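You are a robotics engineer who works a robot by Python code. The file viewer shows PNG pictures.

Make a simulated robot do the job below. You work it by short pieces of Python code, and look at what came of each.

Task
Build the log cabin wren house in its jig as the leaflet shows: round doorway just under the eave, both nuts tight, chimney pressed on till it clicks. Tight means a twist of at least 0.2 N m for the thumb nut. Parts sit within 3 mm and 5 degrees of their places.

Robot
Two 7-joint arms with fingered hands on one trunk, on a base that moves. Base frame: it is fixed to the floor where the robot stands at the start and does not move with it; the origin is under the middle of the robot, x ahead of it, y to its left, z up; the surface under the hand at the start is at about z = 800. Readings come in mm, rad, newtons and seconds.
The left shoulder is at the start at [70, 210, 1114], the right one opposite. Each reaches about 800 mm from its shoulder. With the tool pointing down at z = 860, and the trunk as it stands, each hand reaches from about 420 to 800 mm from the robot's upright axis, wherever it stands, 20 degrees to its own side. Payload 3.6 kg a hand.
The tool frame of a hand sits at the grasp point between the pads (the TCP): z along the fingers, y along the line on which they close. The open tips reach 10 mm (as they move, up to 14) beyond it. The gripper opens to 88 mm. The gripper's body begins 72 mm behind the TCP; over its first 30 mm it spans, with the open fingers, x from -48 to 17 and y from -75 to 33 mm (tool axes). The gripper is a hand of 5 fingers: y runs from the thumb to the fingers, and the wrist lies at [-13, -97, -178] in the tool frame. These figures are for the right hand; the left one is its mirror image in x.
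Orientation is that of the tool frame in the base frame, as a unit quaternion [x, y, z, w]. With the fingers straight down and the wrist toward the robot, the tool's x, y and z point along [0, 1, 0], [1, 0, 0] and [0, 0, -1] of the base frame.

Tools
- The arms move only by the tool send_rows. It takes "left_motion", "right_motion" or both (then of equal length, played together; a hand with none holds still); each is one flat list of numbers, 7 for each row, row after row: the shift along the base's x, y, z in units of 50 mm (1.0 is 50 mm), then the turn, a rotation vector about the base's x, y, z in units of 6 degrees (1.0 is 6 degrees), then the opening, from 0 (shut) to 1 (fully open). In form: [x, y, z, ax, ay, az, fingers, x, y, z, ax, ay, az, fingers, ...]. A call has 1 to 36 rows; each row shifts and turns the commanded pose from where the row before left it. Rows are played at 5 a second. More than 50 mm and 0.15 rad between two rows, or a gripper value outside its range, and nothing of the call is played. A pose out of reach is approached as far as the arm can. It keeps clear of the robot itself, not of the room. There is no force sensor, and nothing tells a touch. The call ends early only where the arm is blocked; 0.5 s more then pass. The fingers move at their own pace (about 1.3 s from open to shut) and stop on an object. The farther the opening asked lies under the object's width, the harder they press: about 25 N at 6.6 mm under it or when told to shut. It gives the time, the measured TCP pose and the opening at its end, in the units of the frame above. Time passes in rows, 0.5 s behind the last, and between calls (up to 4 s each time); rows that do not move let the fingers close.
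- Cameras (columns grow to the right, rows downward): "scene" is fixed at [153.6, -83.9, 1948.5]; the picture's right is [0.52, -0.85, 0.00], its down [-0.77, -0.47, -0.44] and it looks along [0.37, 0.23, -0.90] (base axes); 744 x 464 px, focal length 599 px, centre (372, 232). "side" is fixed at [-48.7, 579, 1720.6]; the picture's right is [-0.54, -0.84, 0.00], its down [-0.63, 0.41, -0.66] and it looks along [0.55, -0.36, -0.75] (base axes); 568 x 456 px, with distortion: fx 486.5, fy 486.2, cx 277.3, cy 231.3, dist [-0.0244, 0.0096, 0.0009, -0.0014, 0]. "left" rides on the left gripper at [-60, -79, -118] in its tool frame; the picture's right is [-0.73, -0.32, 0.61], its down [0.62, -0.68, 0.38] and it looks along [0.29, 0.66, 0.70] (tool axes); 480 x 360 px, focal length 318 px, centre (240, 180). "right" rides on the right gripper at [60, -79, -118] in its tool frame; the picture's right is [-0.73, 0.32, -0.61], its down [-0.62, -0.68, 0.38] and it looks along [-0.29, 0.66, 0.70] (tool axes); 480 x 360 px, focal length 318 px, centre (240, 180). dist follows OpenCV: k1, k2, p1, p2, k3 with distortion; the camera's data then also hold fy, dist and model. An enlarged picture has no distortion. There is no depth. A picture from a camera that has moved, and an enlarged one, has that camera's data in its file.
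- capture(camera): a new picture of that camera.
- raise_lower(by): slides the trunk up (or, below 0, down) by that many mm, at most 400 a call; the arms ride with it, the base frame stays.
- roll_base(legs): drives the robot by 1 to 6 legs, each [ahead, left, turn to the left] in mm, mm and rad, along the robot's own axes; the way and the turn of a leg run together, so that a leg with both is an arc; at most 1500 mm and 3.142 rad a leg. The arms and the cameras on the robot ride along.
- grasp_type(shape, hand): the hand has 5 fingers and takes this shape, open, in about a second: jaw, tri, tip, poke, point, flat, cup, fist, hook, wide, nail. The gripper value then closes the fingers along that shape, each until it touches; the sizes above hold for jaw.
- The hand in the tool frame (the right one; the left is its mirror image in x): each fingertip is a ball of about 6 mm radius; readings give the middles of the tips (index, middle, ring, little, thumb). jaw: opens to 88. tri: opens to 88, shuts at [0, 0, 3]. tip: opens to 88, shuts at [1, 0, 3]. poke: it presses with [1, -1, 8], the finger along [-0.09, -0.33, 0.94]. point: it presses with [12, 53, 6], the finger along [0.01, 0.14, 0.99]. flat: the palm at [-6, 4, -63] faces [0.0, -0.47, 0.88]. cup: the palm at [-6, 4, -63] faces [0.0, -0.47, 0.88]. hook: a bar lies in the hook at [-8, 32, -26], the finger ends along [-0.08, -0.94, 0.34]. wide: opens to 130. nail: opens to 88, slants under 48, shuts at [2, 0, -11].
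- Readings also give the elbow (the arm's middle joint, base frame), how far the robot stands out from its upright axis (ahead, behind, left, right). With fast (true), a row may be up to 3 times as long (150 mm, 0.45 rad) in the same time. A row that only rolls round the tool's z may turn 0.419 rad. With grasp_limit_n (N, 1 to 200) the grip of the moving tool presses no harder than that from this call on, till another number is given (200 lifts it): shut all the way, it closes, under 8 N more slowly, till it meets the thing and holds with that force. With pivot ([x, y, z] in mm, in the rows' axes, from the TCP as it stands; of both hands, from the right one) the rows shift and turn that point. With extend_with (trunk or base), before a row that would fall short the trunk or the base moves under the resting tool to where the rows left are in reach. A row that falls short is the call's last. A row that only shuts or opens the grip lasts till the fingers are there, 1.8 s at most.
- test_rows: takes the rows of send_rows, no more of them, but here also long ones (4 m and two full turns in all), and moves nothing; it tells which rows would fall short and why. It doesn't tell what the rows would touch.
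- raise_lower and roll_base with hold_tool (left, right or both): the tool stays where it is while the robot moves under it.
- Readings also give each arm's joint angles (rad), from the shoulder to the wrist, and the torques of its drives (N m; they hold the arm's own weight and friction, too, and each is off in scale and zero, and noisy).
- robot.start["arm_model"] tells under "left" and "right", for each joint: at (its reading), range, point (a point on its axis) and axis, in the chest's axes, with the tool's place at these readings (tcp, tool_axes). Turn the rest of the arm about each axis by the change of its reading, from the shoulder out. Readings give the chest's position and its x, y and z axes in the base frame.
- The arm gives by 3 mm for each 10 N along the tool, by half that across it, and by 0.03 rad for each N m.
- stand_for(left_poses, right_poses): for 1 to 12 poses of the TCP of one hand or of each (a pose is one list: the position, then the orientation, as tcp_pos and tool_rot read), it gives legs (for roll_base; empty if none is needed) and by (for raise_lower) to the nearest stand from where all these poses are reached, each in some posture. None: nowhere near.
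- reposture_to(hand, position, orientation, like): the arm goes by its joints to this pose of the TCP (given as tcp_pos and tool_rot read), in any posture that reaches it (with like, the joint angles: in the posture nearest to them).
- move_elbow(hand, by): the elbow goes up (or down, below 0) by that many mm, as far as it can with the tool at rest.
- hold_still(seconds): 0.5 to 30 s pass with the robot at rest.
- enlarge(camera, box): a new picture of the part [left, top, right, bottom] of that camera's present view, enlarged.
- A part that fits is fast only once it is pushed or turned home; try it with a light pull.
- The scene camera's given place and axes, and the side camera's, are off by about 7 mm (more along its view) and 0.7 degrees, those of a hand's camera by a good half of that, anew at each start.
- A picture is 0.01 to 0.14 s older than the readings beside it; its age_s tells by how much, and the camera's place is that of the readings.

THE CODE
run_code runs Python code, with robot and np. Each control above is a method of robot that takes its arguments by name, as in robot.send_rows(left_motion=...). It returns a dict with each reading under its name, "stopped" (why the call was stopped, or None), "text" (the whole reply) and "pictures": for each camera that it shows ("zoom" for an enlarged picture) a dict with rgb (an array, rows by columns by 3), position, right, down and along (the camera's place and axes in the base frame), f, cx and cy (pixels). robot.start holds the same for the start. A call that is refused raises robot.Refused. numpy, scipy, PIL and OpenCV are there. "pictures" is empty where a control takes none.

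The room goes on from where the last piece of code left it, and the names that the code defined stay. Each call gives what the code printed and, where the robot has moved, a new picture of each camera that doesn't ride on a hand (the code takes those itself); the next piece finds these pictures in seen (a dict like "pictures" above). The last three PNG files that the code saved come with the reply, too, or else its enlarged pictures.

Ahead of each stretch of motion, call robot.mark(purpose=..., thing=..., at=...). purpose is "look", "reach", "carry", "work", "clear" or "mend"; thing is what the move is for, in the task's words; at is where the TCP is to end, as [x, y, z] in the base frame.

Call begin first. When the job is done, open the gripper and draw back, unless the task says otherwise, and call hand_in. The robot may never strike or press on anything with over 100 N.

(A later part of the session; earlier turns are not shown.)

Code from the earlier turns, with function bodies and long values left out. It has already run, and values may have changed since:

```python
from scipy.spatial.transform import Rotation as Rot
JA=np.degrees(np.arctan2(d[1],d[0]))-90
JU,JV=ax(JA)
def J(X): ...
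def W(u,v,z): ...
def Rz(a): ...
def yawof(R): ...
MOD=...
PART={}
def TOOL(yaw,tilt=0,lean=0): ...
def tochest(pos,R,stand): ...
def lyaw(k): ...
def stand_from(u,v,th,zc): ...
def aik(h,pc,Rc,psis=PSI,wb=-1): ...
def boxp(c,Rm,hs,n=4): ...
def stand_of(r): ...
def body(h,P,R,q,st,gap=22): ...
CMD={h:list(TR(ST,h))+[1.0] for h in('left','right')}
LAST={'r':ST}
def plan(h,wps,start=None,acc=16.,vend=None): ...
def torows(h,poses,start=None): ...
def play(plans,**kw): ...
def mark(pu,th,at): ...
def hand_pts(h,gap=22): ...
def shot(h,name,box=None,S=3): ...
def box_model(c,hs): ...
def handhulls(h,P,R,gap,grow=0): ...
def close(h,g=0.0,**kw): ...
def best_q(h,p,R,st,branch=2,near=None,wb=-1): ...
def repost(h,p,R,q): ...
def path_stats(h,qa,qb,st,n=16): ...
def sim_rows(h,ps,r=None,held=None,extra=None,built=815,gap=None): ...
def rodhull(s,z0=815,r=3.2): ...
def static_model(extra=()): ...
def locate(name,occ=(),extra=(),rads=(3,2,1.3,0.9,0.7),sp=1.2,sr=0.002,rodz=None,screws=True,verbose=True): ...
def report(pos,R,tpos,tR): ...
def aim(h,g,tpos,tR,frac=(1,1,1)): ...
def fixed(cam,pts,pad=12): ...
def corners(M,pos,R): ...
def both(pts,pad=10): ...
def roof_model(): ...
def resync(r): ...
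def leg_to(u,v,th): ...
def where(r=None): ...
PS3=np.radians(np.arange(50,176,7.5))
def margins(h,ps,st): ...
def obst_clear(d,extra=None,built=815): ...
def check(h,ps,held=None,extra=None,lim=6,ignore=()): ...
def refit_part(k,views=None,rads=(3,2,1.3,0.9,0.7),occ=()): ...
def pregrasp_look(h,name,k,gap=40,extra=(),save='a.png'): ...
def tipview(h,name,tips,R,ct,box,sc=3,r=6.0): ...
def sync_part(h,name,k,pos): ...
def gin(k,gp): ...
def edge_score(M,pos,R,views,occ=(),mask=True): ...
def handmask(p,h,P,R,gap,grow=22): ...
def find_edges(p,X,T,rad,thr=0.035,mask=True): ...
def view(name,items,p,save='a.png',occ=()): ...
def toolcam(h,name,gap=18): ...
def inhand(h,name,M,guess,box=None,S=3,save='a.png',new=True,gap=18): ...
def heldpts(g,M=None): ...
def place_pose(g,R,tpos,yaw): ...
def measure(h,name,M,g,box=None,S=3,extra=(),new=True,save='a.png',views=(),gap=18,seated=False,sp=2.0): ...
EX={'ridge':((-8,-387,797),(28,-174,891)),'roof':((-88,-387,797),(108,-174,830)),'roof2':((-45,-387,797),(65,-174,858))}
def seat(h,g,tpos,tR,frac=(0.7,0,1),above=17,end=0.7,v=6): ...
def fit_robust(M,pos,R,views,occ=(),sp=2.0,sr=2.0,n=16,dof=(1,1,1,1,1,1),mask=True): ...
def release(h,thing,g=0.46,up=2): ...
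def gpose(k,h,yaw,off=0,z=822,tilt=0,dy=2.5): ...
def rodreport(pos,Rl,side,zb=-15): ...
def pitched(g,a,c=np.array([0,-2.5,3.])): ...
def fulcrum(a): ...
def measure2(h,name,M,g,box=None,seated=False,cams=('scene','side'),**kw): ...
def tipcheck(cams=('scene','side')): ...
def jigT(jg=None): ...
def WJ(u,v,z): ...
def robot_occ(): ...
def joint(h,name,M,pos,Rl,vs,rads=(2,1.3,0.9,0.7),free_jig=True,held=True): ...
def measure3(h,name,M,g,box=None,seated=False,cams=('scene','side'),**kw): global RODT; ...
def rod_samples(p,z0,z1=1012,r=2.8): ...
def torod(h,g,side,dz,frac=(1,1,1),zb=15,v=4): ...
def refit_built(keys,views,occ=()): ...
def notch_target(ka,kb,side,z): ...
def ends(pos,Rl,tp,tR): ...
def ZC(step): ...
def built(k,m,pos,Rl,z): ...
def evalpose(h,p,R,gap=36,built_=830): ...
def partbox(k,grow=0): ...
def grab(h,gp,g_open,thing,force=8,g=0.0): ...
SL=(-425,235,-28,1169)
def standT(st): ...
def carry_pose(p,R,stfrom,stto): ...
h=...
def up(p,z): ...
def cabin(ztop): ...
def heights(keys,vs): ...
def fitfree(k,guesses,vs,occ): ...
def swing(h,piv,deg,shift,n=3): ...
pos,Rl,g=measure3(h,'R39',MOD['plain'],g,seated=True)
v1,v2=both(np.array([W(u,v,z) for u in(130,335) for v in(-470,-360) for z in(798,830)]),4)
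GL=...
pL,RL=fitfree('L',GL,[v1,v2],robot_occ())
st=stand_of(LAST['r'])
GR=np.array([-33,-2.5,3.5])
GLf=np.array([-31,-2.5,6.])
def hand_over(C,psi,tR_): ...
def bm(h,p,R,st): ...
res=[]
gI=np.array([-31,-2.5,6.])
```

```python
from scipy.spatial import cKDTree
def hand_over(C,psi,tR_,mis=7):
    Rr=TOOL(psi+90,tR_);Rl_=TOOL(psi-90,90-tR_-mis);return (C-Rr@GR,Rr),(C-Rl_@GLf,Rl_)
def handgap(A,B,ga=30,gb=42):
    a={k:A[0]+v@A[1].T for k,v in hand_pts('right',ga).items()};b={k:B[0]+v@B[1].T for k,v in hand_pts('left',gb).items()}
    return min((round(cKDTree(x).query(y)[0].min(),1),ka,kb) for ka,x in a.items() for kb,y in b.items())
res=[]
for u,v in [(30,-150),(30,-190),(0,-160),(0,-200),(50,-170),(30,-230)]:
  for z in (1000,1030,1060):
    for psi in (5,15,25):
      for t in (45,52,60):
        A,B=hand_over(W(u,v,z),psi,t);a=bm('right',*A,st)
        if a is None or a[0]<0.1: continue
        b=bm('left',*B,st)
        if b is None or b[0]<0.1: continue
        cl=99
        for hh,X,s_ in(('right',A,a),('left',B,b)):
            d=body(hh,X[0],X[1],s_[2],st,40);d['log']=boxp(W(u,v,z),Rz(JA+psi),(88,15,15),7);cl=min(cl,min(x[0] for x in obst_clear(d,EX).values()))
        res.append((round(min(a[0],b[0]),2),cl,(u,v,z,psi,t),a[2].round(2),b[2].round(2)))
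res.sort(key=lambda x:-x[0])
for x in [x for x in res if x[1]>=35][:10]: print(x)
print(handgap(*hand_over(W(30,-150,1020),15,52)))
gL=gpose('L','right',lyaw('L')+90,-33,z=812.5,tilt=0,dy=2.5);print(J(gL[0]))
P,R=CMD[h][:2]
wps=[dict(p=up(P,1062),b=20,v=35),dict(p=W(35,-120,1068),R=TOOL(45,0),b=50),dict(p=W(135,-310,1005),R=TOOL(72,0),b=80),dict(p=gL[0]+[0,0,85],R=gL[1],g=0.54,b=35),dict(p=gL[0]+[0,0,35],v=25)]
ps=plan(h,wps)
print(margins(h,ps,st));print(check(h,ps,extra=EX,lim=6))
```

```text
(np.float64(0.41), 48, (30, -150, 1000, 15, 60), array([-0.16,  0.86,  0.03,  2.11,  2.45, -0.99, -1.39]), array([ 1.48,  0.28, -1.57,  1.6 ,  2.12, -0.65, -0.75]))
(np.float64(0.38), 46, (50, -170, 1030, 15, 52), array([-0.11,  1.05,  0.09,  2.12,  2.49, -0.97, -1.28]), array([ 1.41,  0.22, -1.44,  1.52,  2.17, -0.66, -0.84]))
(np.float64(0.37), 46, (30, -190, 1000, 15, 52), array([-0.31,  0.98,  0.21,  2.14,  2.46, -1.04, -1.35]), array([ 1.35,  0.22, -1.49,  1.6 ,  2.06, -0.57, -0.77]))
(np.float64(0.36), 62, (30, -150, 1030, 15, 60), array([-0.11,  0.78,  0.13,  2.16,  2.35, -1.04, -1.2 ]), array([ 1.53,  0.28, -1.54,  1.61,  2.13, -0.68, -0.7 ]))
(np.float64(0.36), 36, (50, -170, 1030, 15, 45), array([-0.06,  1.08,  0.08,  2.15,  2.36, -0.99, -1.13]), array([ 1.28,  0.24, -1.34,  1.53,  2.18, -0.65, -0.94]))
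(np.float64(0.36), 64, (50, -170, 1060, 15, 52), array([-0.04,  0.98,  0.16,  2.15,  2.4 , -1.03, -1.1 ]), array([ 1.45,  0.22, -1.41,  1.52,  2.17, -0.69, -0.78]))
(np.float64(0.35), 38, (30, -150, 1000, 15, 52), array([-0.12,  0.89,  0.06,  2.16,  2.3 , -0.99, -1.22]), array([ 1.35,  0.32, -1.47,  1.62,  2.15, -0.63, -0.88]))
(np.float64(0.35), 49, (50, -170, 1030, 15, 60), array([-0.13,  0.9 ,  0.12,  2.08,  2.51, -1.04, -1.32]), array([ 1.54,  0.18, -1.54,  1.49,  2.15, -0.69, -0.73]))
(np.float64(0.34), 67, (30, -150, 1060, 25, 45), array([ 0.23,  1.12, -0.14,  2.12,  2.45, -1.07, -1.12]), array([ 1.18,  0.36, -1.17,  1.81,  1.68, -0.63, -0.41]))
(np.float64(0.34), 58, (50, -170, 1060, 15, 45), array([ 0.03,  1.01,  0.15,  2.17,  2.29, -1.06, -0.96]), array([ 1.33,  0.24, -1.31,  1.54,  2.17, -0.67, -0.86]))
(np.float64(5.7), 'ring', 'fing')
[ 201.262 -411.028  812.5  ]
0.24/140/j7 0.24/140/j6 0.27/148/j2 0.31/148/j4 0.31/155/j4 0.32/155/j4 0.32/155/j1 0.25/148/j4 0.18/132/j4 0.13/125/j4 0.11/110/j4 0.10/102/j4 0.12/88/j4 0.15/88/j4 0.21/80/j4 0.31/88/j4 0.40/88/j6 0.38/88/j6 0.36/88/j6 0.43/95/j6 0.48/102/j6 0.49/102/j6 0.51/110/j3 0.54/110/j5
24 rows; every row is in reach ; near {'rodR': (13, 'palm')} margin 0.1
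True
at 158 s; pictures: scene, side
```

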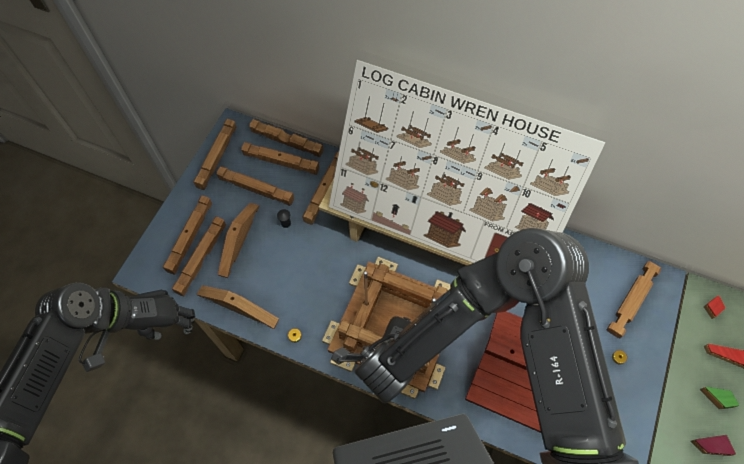

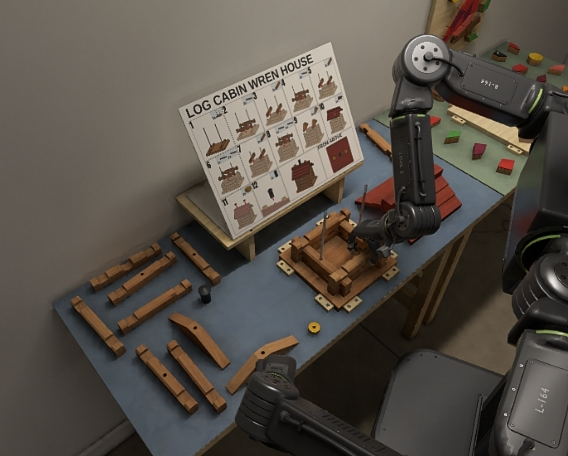

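```python
GR=np.array([-37,-2.5,3.5]);GLf=np.array([-34,-2.5,6.])
A,B=hand_over(W(35,-155,1015),15,57,mis=4)
for ga,gb in((30,36),(30,22),(42,22)): print(handgap(A,B,ga,gb))
def sub(ps,n): return [ps[int(i)] for i in np.linspace(len(ps)/n-1,len(ps)-1,n).round().clip(0)]
gL=gpose('L','right',lyaw('L')+90,-37,z=812.5,tilt=0,dy=2.5)
wps=[dict(p=up(P,1050),b=25,v=35),dict(p=W(50,-120,1060),R=TOOL(45,0),b=50),dict(p=W(135,-310,1000),R=TOOL(72,0),b=80),dict(p=gL[0]+[0,0,85],R=gL[1],g=0.54,b=35),dict(p=gL[0]+[0,0,35],v=25)]
psR1=plan(h,wps)
psR2=plan('right',[dict(p=gL[0]+[0,0,110],b=45,v=30),dict(p=W(110,-290,1000),R=TOOL(92,25),b=80),dict(p=A[0],R=A[1])],start=[gL[0],gL[1],0.3])
Bpre=B[0]-45*B[1][:,2]
psL=plan('left',[dict(p=W(-110,230,1040),R=TOOL(-60,10),b=100),dict(p=W(20,20,1085),R=TOOL(-72,22),b=80),dict(p=Bpre,R=B[1],g=0.42)])
print('R2',margins('right',psR2,st));print('L',margins('left',psL,st))
print(check('left',psL,extra=EX))
rr=sub(psR1,12)+[(gL[0],gL[1],0.3)]+sub(psR2,12)+[psR2[-1]]*2
ll=[tuple(CMD['left'])]*13+sub(psL,12)+[((Bpre+B[0])/2,B[1],0.42),(B[0],B[1],0.42)]
t=robot.test_rows(right_motion=torows('right',rr),left_motion=torows('left',ll));print(t['text'][:900])
```

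```text
(np.float64(12.6), 'ring', 'fing')
(np.float64(14.5), 'ring', 'fing')
(np.float64(14.5), 'ring', 'fing')
R2 0.55/110/j5 0.54/110/j5 0.50/102/j6 0.39/95/j6 0.39/95/j6 0.33/88/j6 0.37/88/j6 0.42/88/j6 0.40/80/j6 0.38/72/j6 0.38/65/j6 0.39/65/j4 0.37/58/j4 0.37/58/j4
L 0.26/95/j6 0.26/95/j6 0.27/95/j6 0.28/95/j6 0.31/95/j6 0.34/95/j6 0.39/95/j6 0.41/95/j5 0.42/88/j6 0.47/88/j6 0.51/88/j5 0.52/88/j5 0.58/80/j6 0.64/80/j6 0.67/80/j6 0.68/80/j6
16 rows; every row is in reach ; near {} margin 0.25
True
right hand would fall short: row 22, 23, 24, 25, 26, 27 (row 22: joint 3, 5 at its end (1 is at the shoulder); short by 17.0 mm and 0.07 rad; another posture of the arm reaches the last pose; with extend_with the robot looks for a place from which the rows are in reach)
left fingertips at the last pose, as now bent (base frame): [[579.0, -96.0, 1029.0], [593.0, -90.0, 1029.0], [586.0, -38.0, 1057.0], [593.0, -30.0, 1061.0], [569.0, -52.0, 1004.0]]
right fingertips at the last pose, as now bent (base frame): [[497.0, -90.0, 1041.0], [511.0, -84.0, 1041.0], [546.0, -132.0, 1043.0], [556.0, -133.0, 1045.0], [515.0, -113.0, 999.0]]
at 158 s; pictures: scene, side
```

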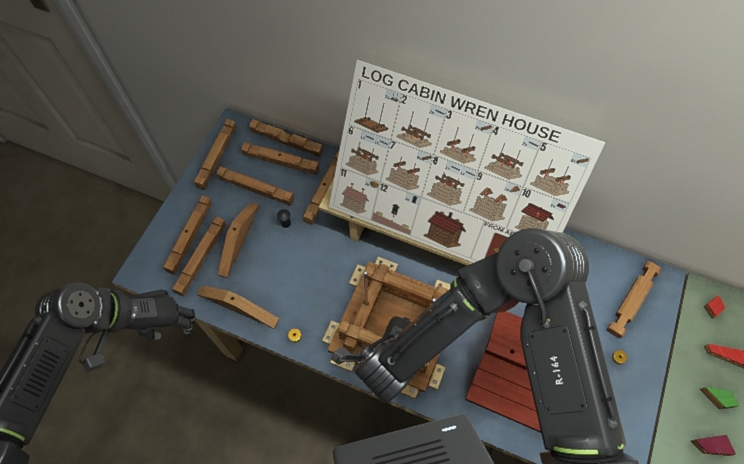

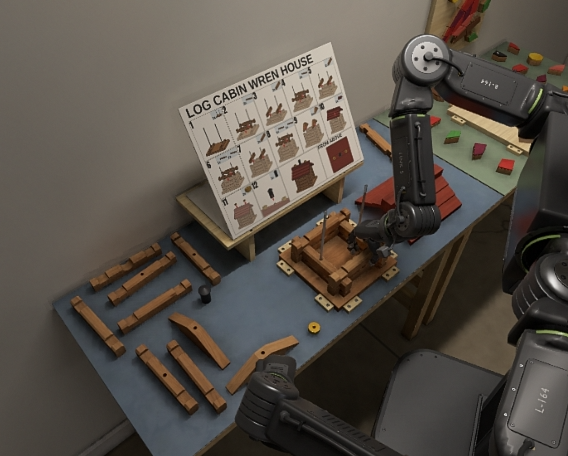

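```python
def routes(C,psi,t,mid):
    A,B=hand_over(W(*C),psi,t,mis=4)
    psR2=plan('right',[dict(p=gL[0]+[0,0,110],b=45,v=30),dict(p=W(*mid[:3]),R=TOOL(*mid[3:]),b=80),dict(p=A[0],R=A[1])],start=[gL[0],gL[1],0.3])
    Bpre=B[0]-45*B[1][:,2]
    psL=plan('left',[dict(p=W(-110,240,1050),R=TOOL(-55,10),b=100),dict(p=Bpre,R=B[1],g=0.42)])
    return A,B,Bpre,psR2,psL
def tryit(C,psi,t,mid):
    A,B,Bpre,psR2,psL=routes(C,psi,t,mid)
    rr=sub(psR1,10)+[(gL[0],gL[1],0.3)]+sub(psR2,16)+[psR2[-1]]*2
    ll=[tuple(CMD['left'])]*11+sub(psL,16)+[((Bpre+B[0])/2,B[1],0.42),(B[0],B[1],0.42)]
    t_=robot.test_rows(right_motion=torows('right',rr),left_motion=torows('left',ll))['text'].split('\nleft fingertips')[0]
    a,b=bm('right',*A,st),bm('left',*B,st)
    print(C,psi,t,mid,'|',t_[:130].replace('\n',' '),'|',a and (round(a[0],2),a[2].round(1)),b and (round(b[0],2),b[2].round(1)))
for C,psi,t in [((35,-155,1015),15,57),((50,-120,1050),15,45),((50,-120,1050),5,30),((50,-150,1050),0,30),((30,-60,1080),20,45),((30,-60,1080),20,35),((0,0,1080),25,40),((-40,100,1080),35,40)]:
    for mid in[(125,-250,1030,80,10),(130,-230,1030,95,30)]:
        tryit(C,psi,t,mid)
```

```text
(35, -155, 1015) 15 57 (125, -250, 1030, 80, 10) | right hand would fall short: row 24, 25, 26, 27, 28, 29 (row 24: joint 3, 5 at its end (1 is at the shoulder); short by 15.0 mm an | (np.float64(0.37), array([-0.2,  0.9,  0.1,  2.1,  2.4, -1. , -1.3])) (np.float64(0.68), array([ 1.4,  0.3, -1.4,  1.6,  2.1, -0.7, -0.8]))
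(35, -155, 1015) 15 57 (130, -230, 1030, 95, 30) | every row is in reach | (np.float64(0.37), array([-0.2,  0.9,  0.1,  2.1,  2.4, -1. , -1.3])) (np.float64(0.68), array([ 1.4,  0.3, -1.4,  1.6,  2.1, -0.7, -0.8]))
(50, -120, 1050) 15 45 (125, -250, 1030, 80, 10) | every row is in reach | (np.float64(0.33), array([ 0.2,  0.9, -0. ,  2.2,  2.1, -1. , -0.8])) (np.float64(0.61), array([ 1.2,  0.3, -1.2,  1.5,  2.2, -0.8, -1. ]))
(50, -120, 1050) 15 45 (130, -230, 1030, 95, 30) | every row is in reach | (np.float64(0.33), array([ 0.2,  0.9, -0. ,  2.2,  2.1, -1. , -0.8])) (np.float64(0.61), array([ 1.2,  0.3, -1.2,  1.5,  2.2, -0.8, -1. ]))
(50, -120, 1050) 5 30 (125, -250, 1030, 80, 10) | every row is in reach | (np.float64(0.18), array([ 0.3,  0.9, -0.1,  2.3,  1.7, -1.1, -0.4])) (np.float64(0.35), array([ 1.7,  0.2, -2.1,  1.3, -2.5, -1. , -2.1]))
(50, -120, 1050) 5 30 (130, -230, 1030, 95, 30) | every row is in reach | (np.float64(0.18), array([ 0.3,  0.9, -0.1,  2.3,  1.7, -1.1, -0.4])) (np.float64(0.35), array([ 1.7,  0.2, -2.1,  1.3, -2.5, -1. , -2.1]))
(50, -150, 1050) 0 30 (125, -250, 1030, 80, 10) | every row is in reach | (np.float64(0.11), array([ 0.2,  0.9,  0.1,  2.4,  1.7, -1.1, -0.3])) (np.float64(0.32), array([ 1.7,  0.1, -2.1,  1.2, -2.5, -1.1, -2.1]))
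(50, -150, 1050) 0 30 (130, -230, 1030, 95, 30) | every row is in reach | (np.float64(0.11), array([ 0.2,  0.9,  0.1,  2.4,  1.7, -1.1, -0.3])) (np.float64(0.32), array([ 1.7,  0.1, -2.1,  1.2, -2.5, -1.1, -2.1]))
(30, -60, 1080) 20 45 (125, -250, 1030, 80, 10) | every row is in reach | (np.float64(0.35), array([ 0.5,  0.8, -0.3,  2.2,  2. , -1. , -0.7])) (np.float64(0.6), array([ 1.2,  0.5, -1.1,  1.7,  2.2, -0.8, -0.9]))
(30, -60, 1080) 20 45 (130, -230, 1030, 95, 30) | every row is in reach | (np.float64(0.35), array([ 0.5,  0.8, -0.3,  2.2,  2. , -1. , -0.7])) (np.float64(0.6), array([ 1.2,  0.5, -1.1,  1.7,  2.2, -0.8, -0.9]))
(30, -60, 1080) 20 35 (125, -250, 1030, 80, 10) | every row is in reach | (np.float64(0.34), array([ 0.7,  0.9, -0.5,  2.2,  2. , -1. , -0.6])) (np.float64(0.61), array([ 1. ,  0.5, -1. ,  1.7,  2.3, -0.8, -1. ]))
(30, -60, 1080) 20 35 (130, -230, 1030, 95, 30) | every row is in reach | (np.float64(0.34), array([ 0.7,  0.9, -0.5,  2.2,  2. , -1. , -0.6])) (np.float64(0.61), array([ 1. ,  0.5, -1. ,  1.7,  2.3, -0.8, -1. ]))
(0, 0, 1080) 25 40 (125, -250, 1030, 80, 10) | every row is in reach | (np.float64(0.38), array([ 0.8,  0.7, -0.6,  2.1,  1.9, -1. , -0.6])) (np.float64(0.58), array([ 1.1,  0.7, -1. ,  1.8,  2.3, -0.8, -1. ]))
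(0, 0, 1080) 25 40 (130, -230, 1030, 95, 30) | every row is in reach | (np.float64(0.38), array([ 0.8,  0.7, -0.6,  2.1,  1.9, -1. , -0.6])) (np.float64(0.58), array([ 1.1,  0.7, -1. ,  1.8,  2.3, -0.8, -1. ]))
(-40, 100, 1080) 35 40 (125, -250, 1030, 80, 10) | every row is in reach | (np.float64(0.63), array([ 1.2,  0.5, -1.1,  1.9,  2.1, -0.8, -0.7])) (np.float64(0.52), array([ 0.8,  1. , -0.7,  1.9,  2.3, -0.8, -1. ]))
(-40, 100, 1080) 35 40 (130, -230, 1030, 95, 30) | every row is in reach | (np.float64(0.63), array([ 1.2,  0.5, -1.1,  1.9,  2.1, -0.8, -0.7])) (np.float64(0.52), array([ 0.8,  1. , -0.7,  1.9,  2.3, -0.8, -1. ]))
at 158 s; pictures: scene, side
```

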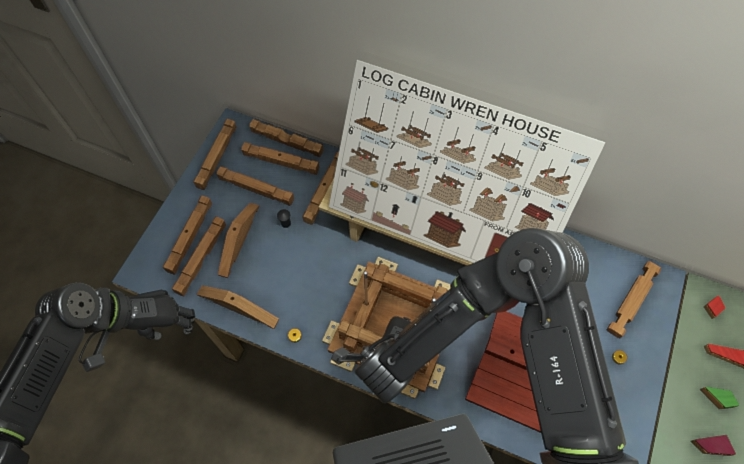

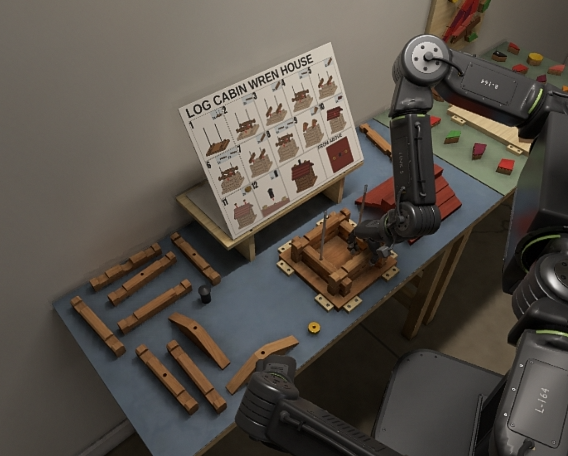

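```python
h='right'
if check(h,psR1,extra=EX,lim=10):
    mark('reach','drilled side log',gL[0]);r=play({h:psR1})
    posL,RL_=pregrasp_look('right','R40','L',gap=46)
    vs=cabin(880);heights(['M','K'],vs)
```

```text
23 rows; every row is in reach ; near {'rodR': (13, 'palm')} margin 0.13
right t 163.9 tcpJ [ 196.  -413.1  850.6] err [-1.3 -3.1  3.1] rot [-0.2   0.16  0.32] gap 46.1 q [ 1.81  1.46 -2.28  1.47  2.37 -0.81 -1.34] marg 0.28 elbowJ [ -65. -590. 1162.] chest z 1163.9
L seen off map by [-2.3 -2.8  0.6] yaw -0.1 {'n': [464], 'med': 0.086} cam in tool [  57.4  -84.4 -120.5]
   M free fit [-60.6  -0.8 859.7] turn [-0.03 -0.5   0.02] {'n': [716, 666], 'med': 0.157}
   K free fit [ 61.2  -0.8 859.6] turn [-0.02 -0.81 -0.13] {'n': [683, 638], 'med': 0.158}
at 164 s; pictures: scene, side, a.png
```

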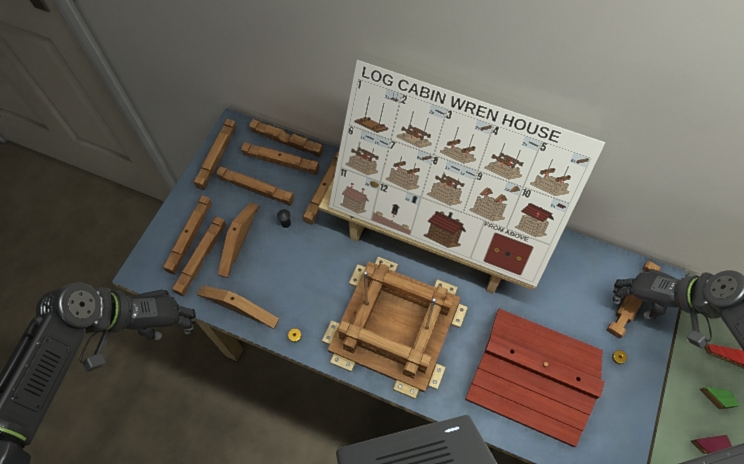

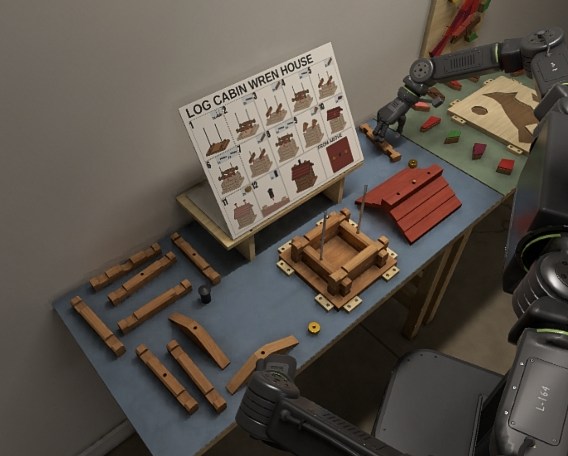

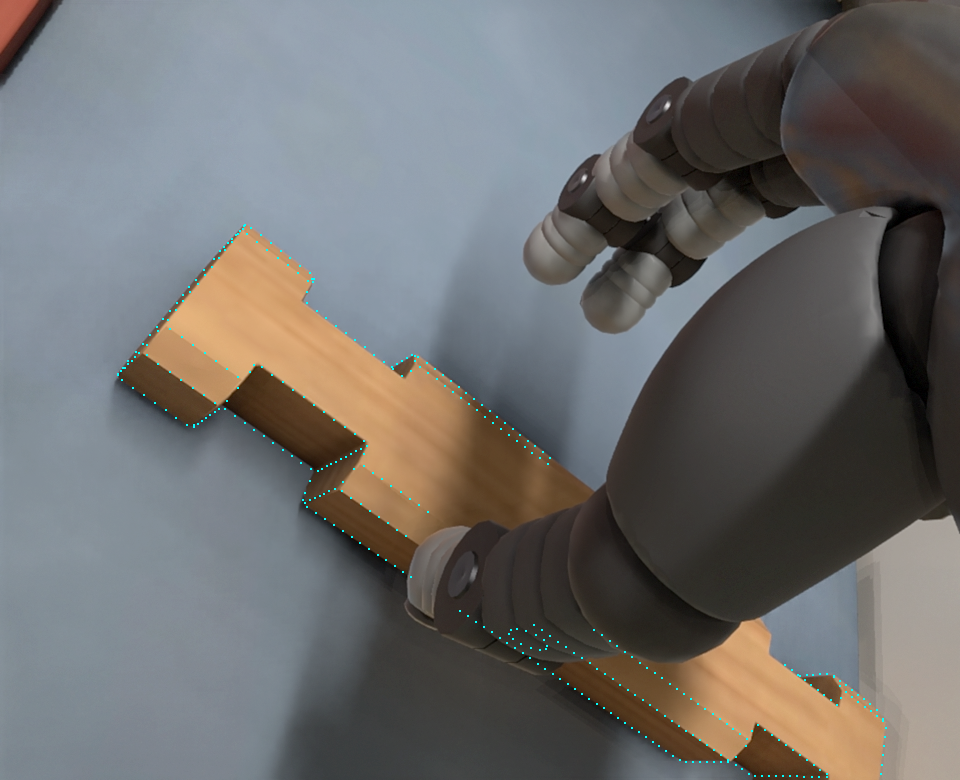

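```python
sync_part(h,'R40','L',posL)
gL=gpose('L','right',lyaw('L')+90,-37,z=811,tilt=0,dy=2.0)
r=grab(h,gL,0.54,'drilled side log',force=10)
gR=gin('L',gL)
gR=inhand(h,'R41',MOD['hole'],gR,box=[0,80,370,360],gap=26)
print(r['right_joint torques'])
```

```text
tcp in map vs cmd [0.8 0.4 2.1]
right t 166.6 tcpJ [ 194.5 -413.5  813.6] err [-2.8 -3.   2.6] rot [-0.18  0.27  0.32] gap 26.9 q [ 1.65  1.4  -2.25  1.41  2.5  -0.74 -1.48] marg 0.31 elbowJ [ -53. -576. 1150.] chest z 1161.5
[[6.1, 17.9, 3.3], [-7.6, 18.0, 3.2], [-21.1, -6.0, -49.8], [-29.3, -7.0, -54.3], [-0.2, -19.1, 1.8]]
in tool [-37.9  -1.8   2.4] turn vs guess (tool axes) [-0.5  0.2 -0.2] {'n': [323], 'med': 0.059, 'scores': [289, 288, 288, 288]}
[4.72, -2.12, 7.39, -1.46, 0.26, -0.01, -0.09]
at 167 s; pictures: scene, side, a.png
```

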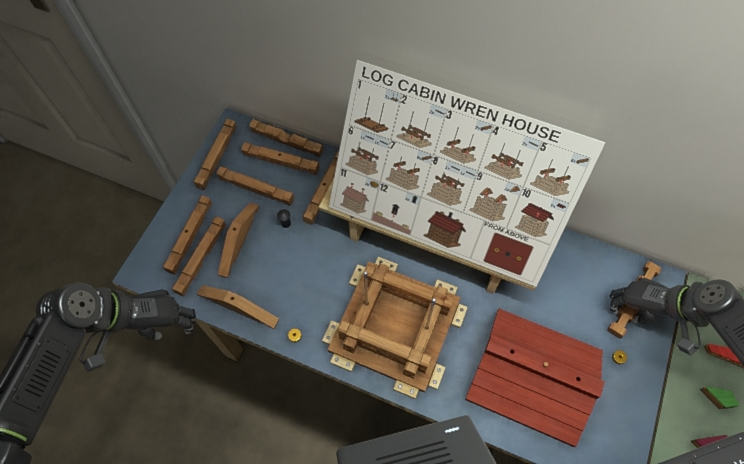

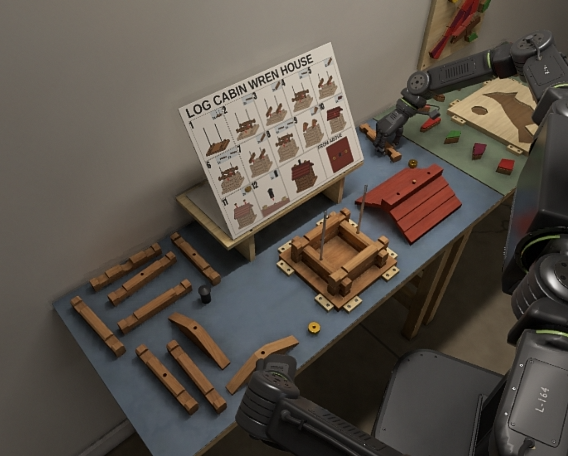

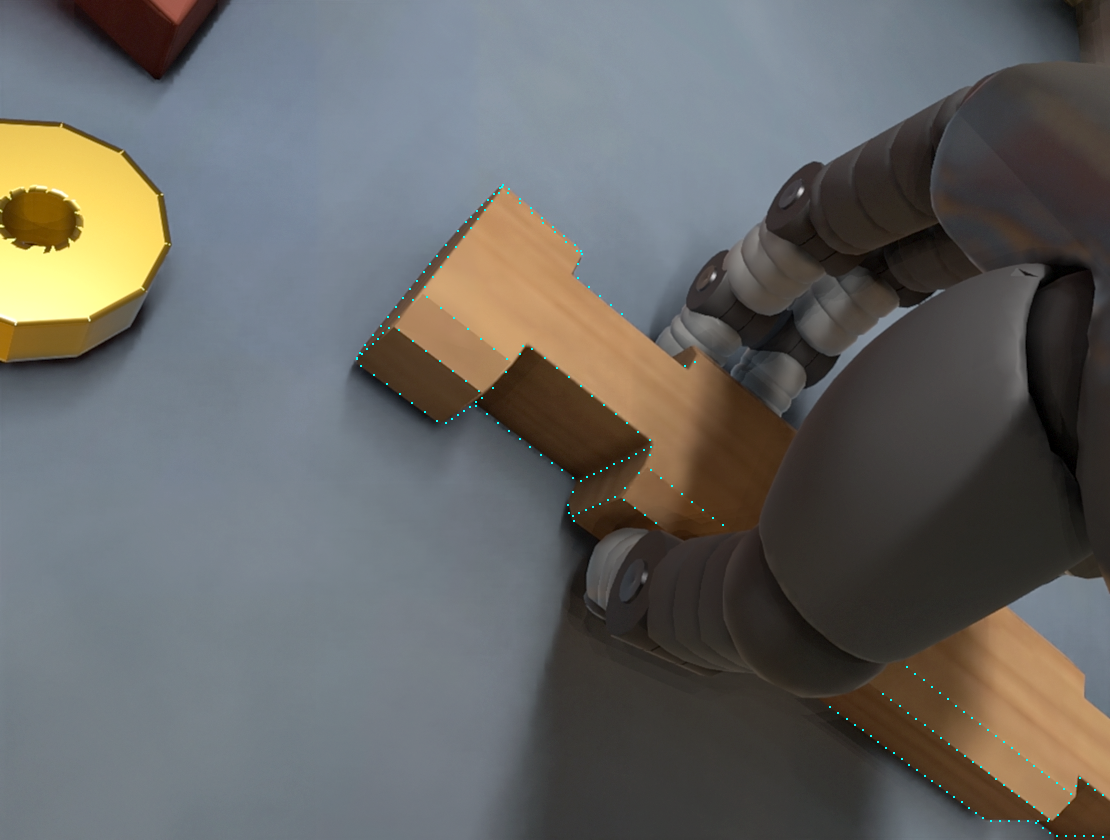

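```python
A,B=hand_over(W(45,-125,1055),15,45,mis=4)
P,R=CMD['right'][:2]
psR2=plan('right',[dict(p=P+[0,0,120]-12*JU,b=50,v=30),dict(p=W(85,-285,1025),R=TOOL(92,22),b=80),dict(p=A[0],R=A[1])],acc=12)
Bpre=B[0]-50*B[1][:,2]
psL=plan('left',[dict(p=W(-110,240,1060),R=TOOL(-55,10),b=100),dict(p=Bpre,R=B[1],g=0.44)])
ok1=check('right',psR2,held=heldpts(gR,MOD['hole']),extra=EX,lim=18);ok2=check('left',psL,extra=EX,lim=20)
n=max(len(psR2),len(psL));pr=psR2+[psR2[-1]]*(n-len(psR2));pl_=[tuple(CMD['left'])]*(n-len(psL))+psL
t_=robot.test_rows(right_motion=torows('right',pr),left_motion=torows('left',pl_))['text'].split('\nleft fingertips')[0];print(t_)
if ok1 and ok2 and 'every row' in t_:
    mark('carry','drilled side log',A[0]);r=play({'right':pr,'left':pl_})
```

```text
15 rows; every row is in reach ; near {'wall': (20, 'log'), 'leaf': (9, 'log')} margin 0.0
15 rows; every row is in reach ; near {} margin 0.23
every row is in reach
at 167 s; pictures: scene, side
```

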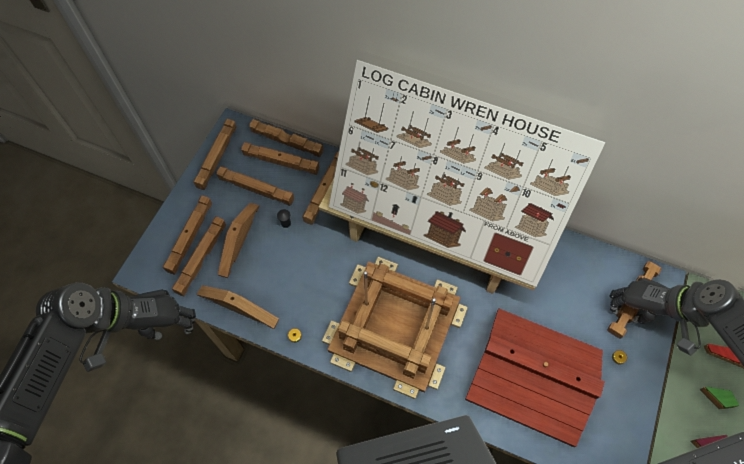

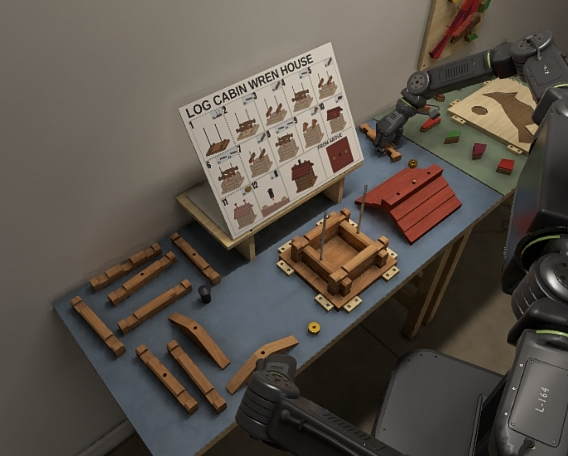

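```python
for mid in [(70,-285,1050,92,25),(60,-270,1045,95,35),(75,-290,1065,95,35),(60,-300,1040,100,40)]:
    psR2=plan('right',[dict(p=P+[0,0,140]-20*JU,b=60,v=30),dict(p=W(*mid[:3]),R=TOOL(*mid[3:]),b=80),dict(p=A[0],R=A[1])],acc=12)
    ok1=check('right',psR2,held=heldpts(gR,MOD['hole']),extra=EX,lim=18)
    print(margins('right',psR2,stand_of(LAST['r'])))
    n=max(len(psR2),len(psL));pr=psR2+[psR2[-1]]*(n-len(psR2));pl_=[tuple(CMD['left'])]*(n-len(psL))+psL
    t_=robot.test_rows(right_motion=torows('right',pr),left_motion=torows('left',pl_))['text'].split('\nleft fingertips')[0];print(t_)
    if ok1 and ok2 and 'every row' in t_:
        mark('carry','drilled side log',A[0]);r=play({'right':pr,'left':pl_});break
```

```text
16 rows; every row is in reach ; near {'wall': (20, 'log'), 'leaf': (23, 'log'), 'roof': (39, 'log')} margin -3.04
0.55/110/j5 0.55/110/j5 0.52/102/j6 0.49/102/j6 0.39/95/j6 0.29/88/j6 0.21/88/j1 0.24/80/j6 0.29/80/j6 0.33/80/j1 0.40/80/j4 0.35/65/j4 0.33/58/j4 0.32/50/j4 0.31/50/j4 0.31/50/j4
every row is in reach
right t 171.4 tcpJ [   7.1 -137.5 1059.9] err [-2.4 -2.2  0.7] rot [0.25 0.39 0.13] gap 26.8 q [ 1.14  1.44 -1.26  2.22  2.88 -0.62 -1.49] marg -0.02 elbowJ [ -62. -584. 1140.] chest z 1159.8
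left t 171.4 tcpJ [  70.5  -85.4 1095. ] err [ 1.7 -2.8 -3.9] rot [-0.28  0.14  0.11] gap 38.1 q [ 1.4   0.45 -1.32  1.6   2.45 -0.73 -1.03] marg 0.41 elbowJ [-210.  260. 1118.] chest z 1159.8
at 171 s; pictures: scene, side
```

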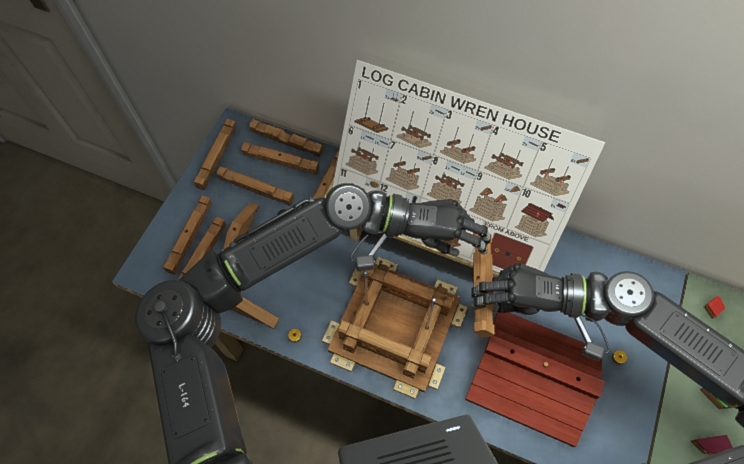

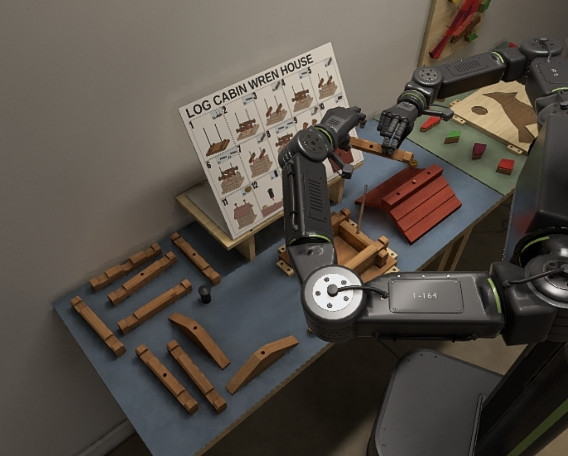

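```python
gR=inhand('right','R42',MOD['hole'],gR,box=[0,80,370,360],gap=26,save='b.png')
P,R=CMD['right'][:2];pos,Rl=P+R@gR[0],R@gR[1]
shot('left','L20',[110,60,480,360]);p=toolcam('left','L20',38)
Pl,Rlf=CMD['left'][:2]
occ=handhulls('right',P,R,26,3.0)+handhulls('left',Pl,Rlf,38,1.0)
pos2,Rl2,info=fit_robust(MOD['hole'],pos,Rl,[p],occ=occ,sp=4.0)
print(info,'left cam sees it off by',(Rz(JA).T@(pos2-pos)).round(1),np.degrees(Rz(JA).T@Rot.from_matrix(Rl2@Rl.T).as_rotvec()).round(1))
view('L20',[(MOD['hole'],pos2,Rl2)],p,'a.png',occ)
print('in left tool',(Rlf.T@(pos2-Pl)).round(1));print((Rlf.T@Rl2).round(3))
```

```text
in tool [-37.9  -1.5   5.4] turn vs guess (tool axes) [-1.1  5.2  0.9] {'n': [341], 'med': 0.063, 'scores': [297, 297, 297, 284]}
{'n': [422], 'med': 0.033, 'scores': [316, 309, 308, 308]} left cam sees it off by [ 0.7 -2.   3.5] [-0.7 -0.1 -0.1]
in left tool [-32.9  -0.6  53.8]
[[ 0.995  0.095 -0.015]
 [-0.094  0.994  0.062]
 [ 0.021 -0.06   0.998]]
at 171 s; pictures: b.png, a.png
```

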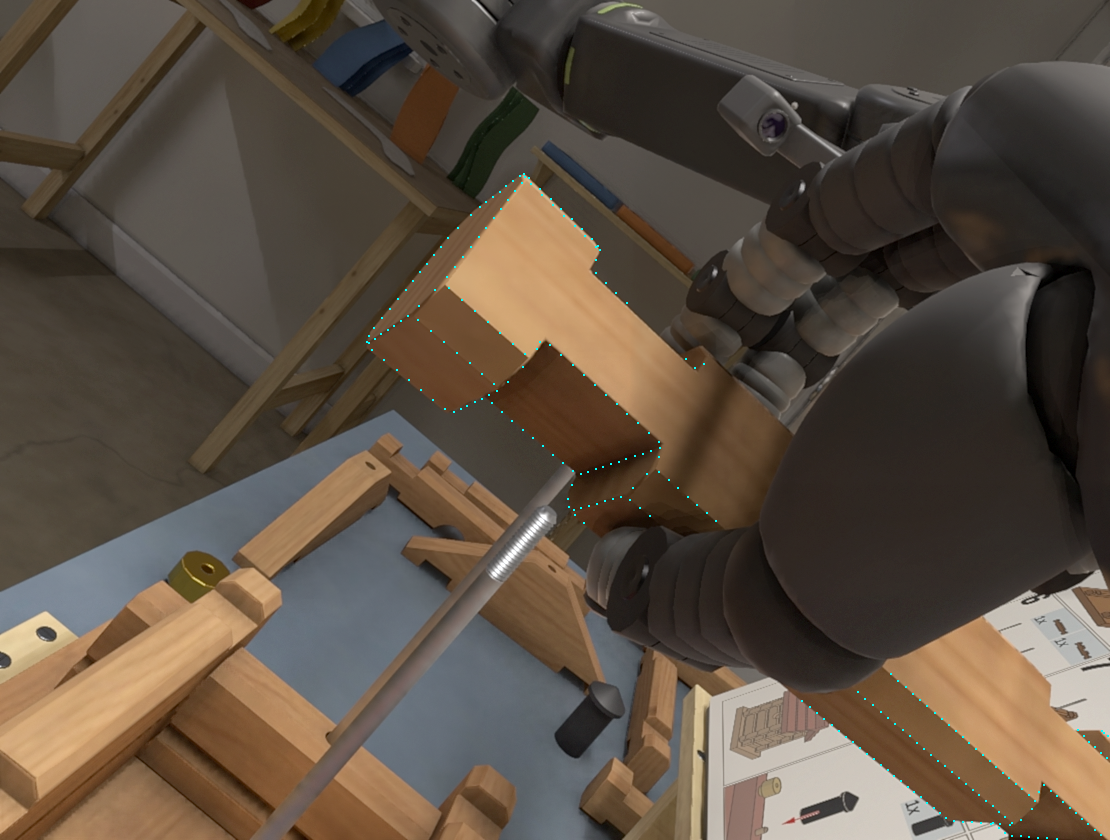

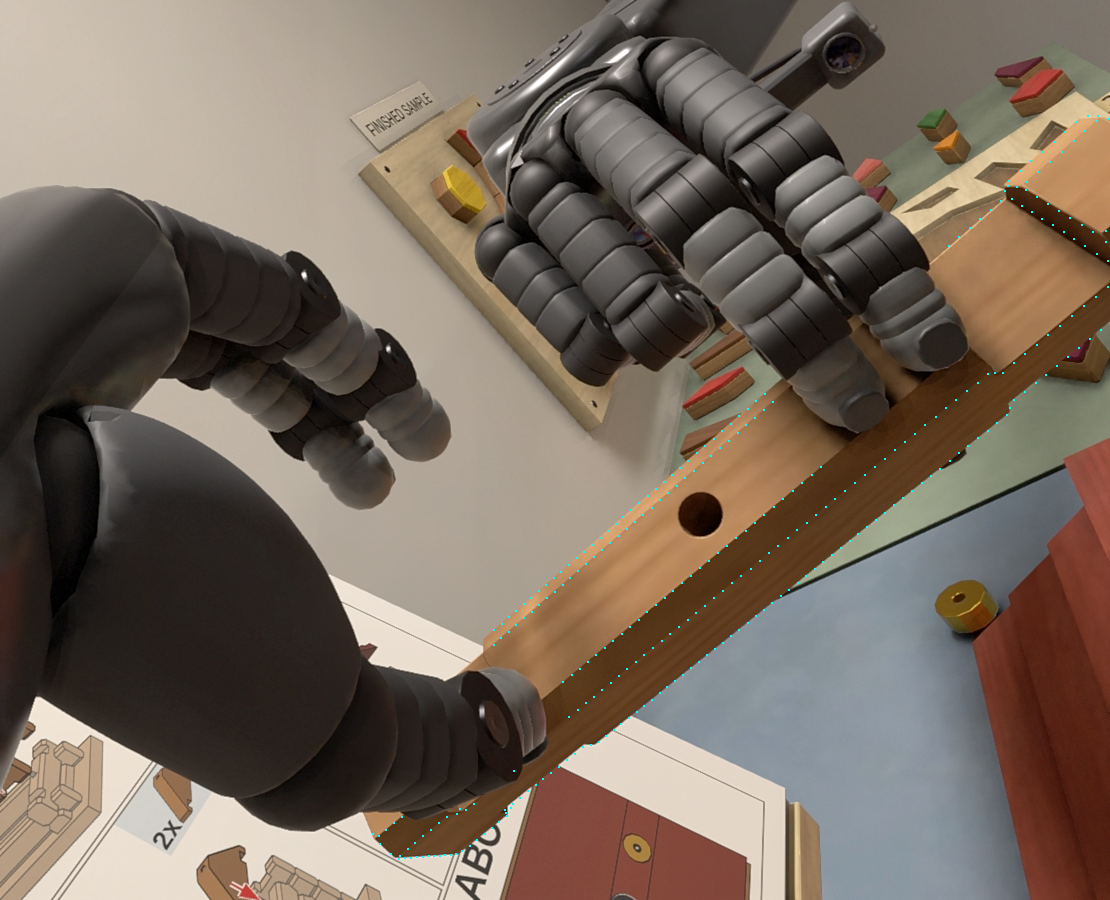

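```python
g1=Rot.from_euler('x',-4.5,degrees=True).as_matrix();print(g1[:,2])
Rn=Rl2@g1.T;g0=np.array([-33,-2.5,5.0]);pn=pos2-Rn@g0
print(handgap((P+(pos2-pos),R),(pn,Rn),27,38),np.degrees(Rot.from_matrix(Rlf.T@Rn).as_rotvec()).round(1))
ps=plan('left',[dict(p=pn-22*Rn[:,2],R=Rn,v=14,b=8),dict(p=pn,v=12)],acc=10)
if check('left',ps,extra=EX,lim=15):
    mark('reach','drilled side log',pn)
    r=play({'left':ps+[(pn,Rn,0.0)]},grasp_limit_n=8);print(r['left_fingertips'],r['right_fingertips'])
    g=inhand('left','L21',MOD['hole'],(g0,g1),box=[110,60,480,360])
```

```text
[0.    0.078 0.997]
(np.float64(17.1), 'ring', 'fing') [ 1.  -1.3 -5.4]
6 rows; every row is in reach ; near {} margin 0.49
left t 174.3 tcpJ [  79.2 -117.1 1057.7] err [ 1.9 -4.  -3. ] rot [-0.05  0.27 -0.28] gap 16.5 q [ 1.37  0.38 -1.39  1.58  2.39 -0.63 -0.96] marg 0.47 elbowJ [-199.  245. 1106.] chest z 1159.8
[[-6.4, 13.2, 3.4], [7.4, 14.2, 3.4], [20.5, -4.9, -49.4], [30.1, -6.2, -54.2], [-0.3, -16.3, 2.3]] [[6.1, 17.9, 3.3], [-8.3, 18.5, 4.0], [-20.8, -3.1, -55.3], [-30.9, -5.1, -59.1], [-0.2, -19.8, 2.5]]
in tool [-33.8  -2.4   4.7] turn vs guess (tool axes) [0.2 1.9 1.7] {'n': [320], 'med': 0.039, 'scores': [227, 227, 226, 225]}
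at 174 s; pictures: scene, side, a.png
```

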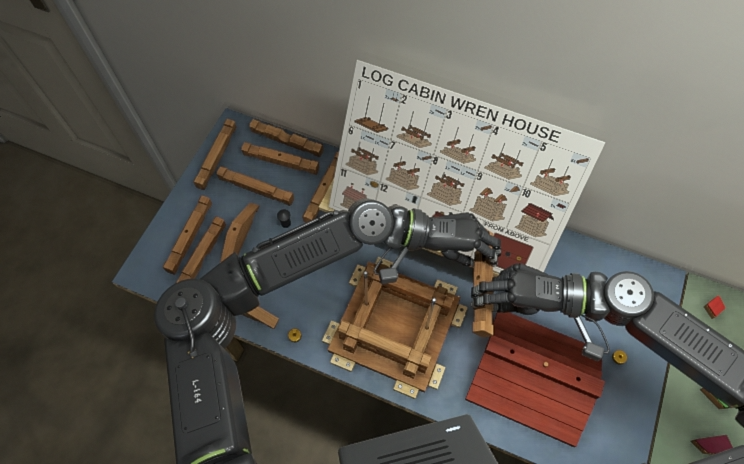

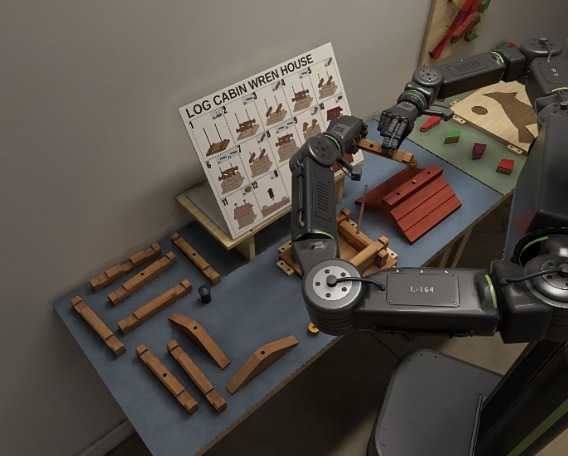

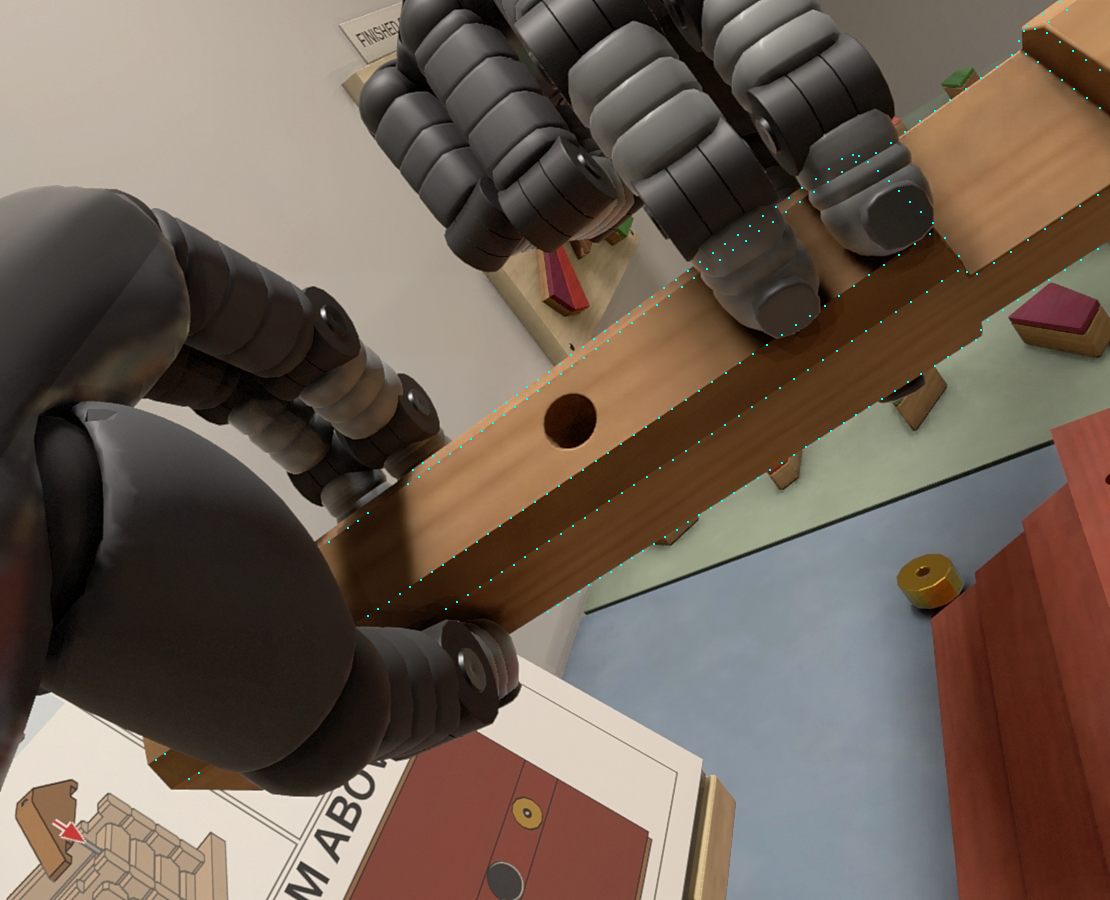

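```python
P,R=CMD['right'][:2];st=stand_of(LAST['r'])
ps0=[(P,R,0.62)]
pk,Rk=W(70,-420,975),TOOL(72,5)
ps=plan('right',[dict(p=P-45*R[:,2],v=20,b=20),dict(p=W(45,-300,1055),R=TOOL(88,22),b=80),dict(p=pk,R=Rk)],start=[P,R,0.62])
print(margins('right',ps,st));print(J(carry_pose(pk,Rk,st,stand_from(*SL))[0]))
if check('right',ps0+ps,extra=EX,lim=20):
    mark('clear','drilled side log',pk);r=play({'right':ps0+ps})
    g=inhand('left','L22',MOD['hole'],g,box=[110,60,480,360])
```

```text
0.30/50/j4 0.31/50/j4 0.32/58/j4 0.31/58/j4 0.29/65/j4 0.29/72/j4 0.29/72/j4 0.24/72/j1 0.19/72/j6 0.15/72/j6 0.13/72/j6 0.13/72/j6
[-339.857 -283.091  975.   ]
13 rows; every row is in reach ; near {} margin -12.22
right t 179.4 tcpJ [  68.8 -422.1  974.5] err [-1.2 -2.1 -0.5] rot [0.13 0.28 0.11] gap 55.6 q [-0.88  1.02  1.12  2.09  1.87 -1.35 -0.78] marg 0.07 elbowJ [-221. -633. 1065.] chest z 1161.7
in tool [-33.3  -2.    6.3] turn vs guess (tool axes) [ 0.4  2.  -0.4] {'n': [353], 'med': 0.032, 'scores': [268, 268, 267, 267]}
at 179 s; pictures: scene, side, a.png
```

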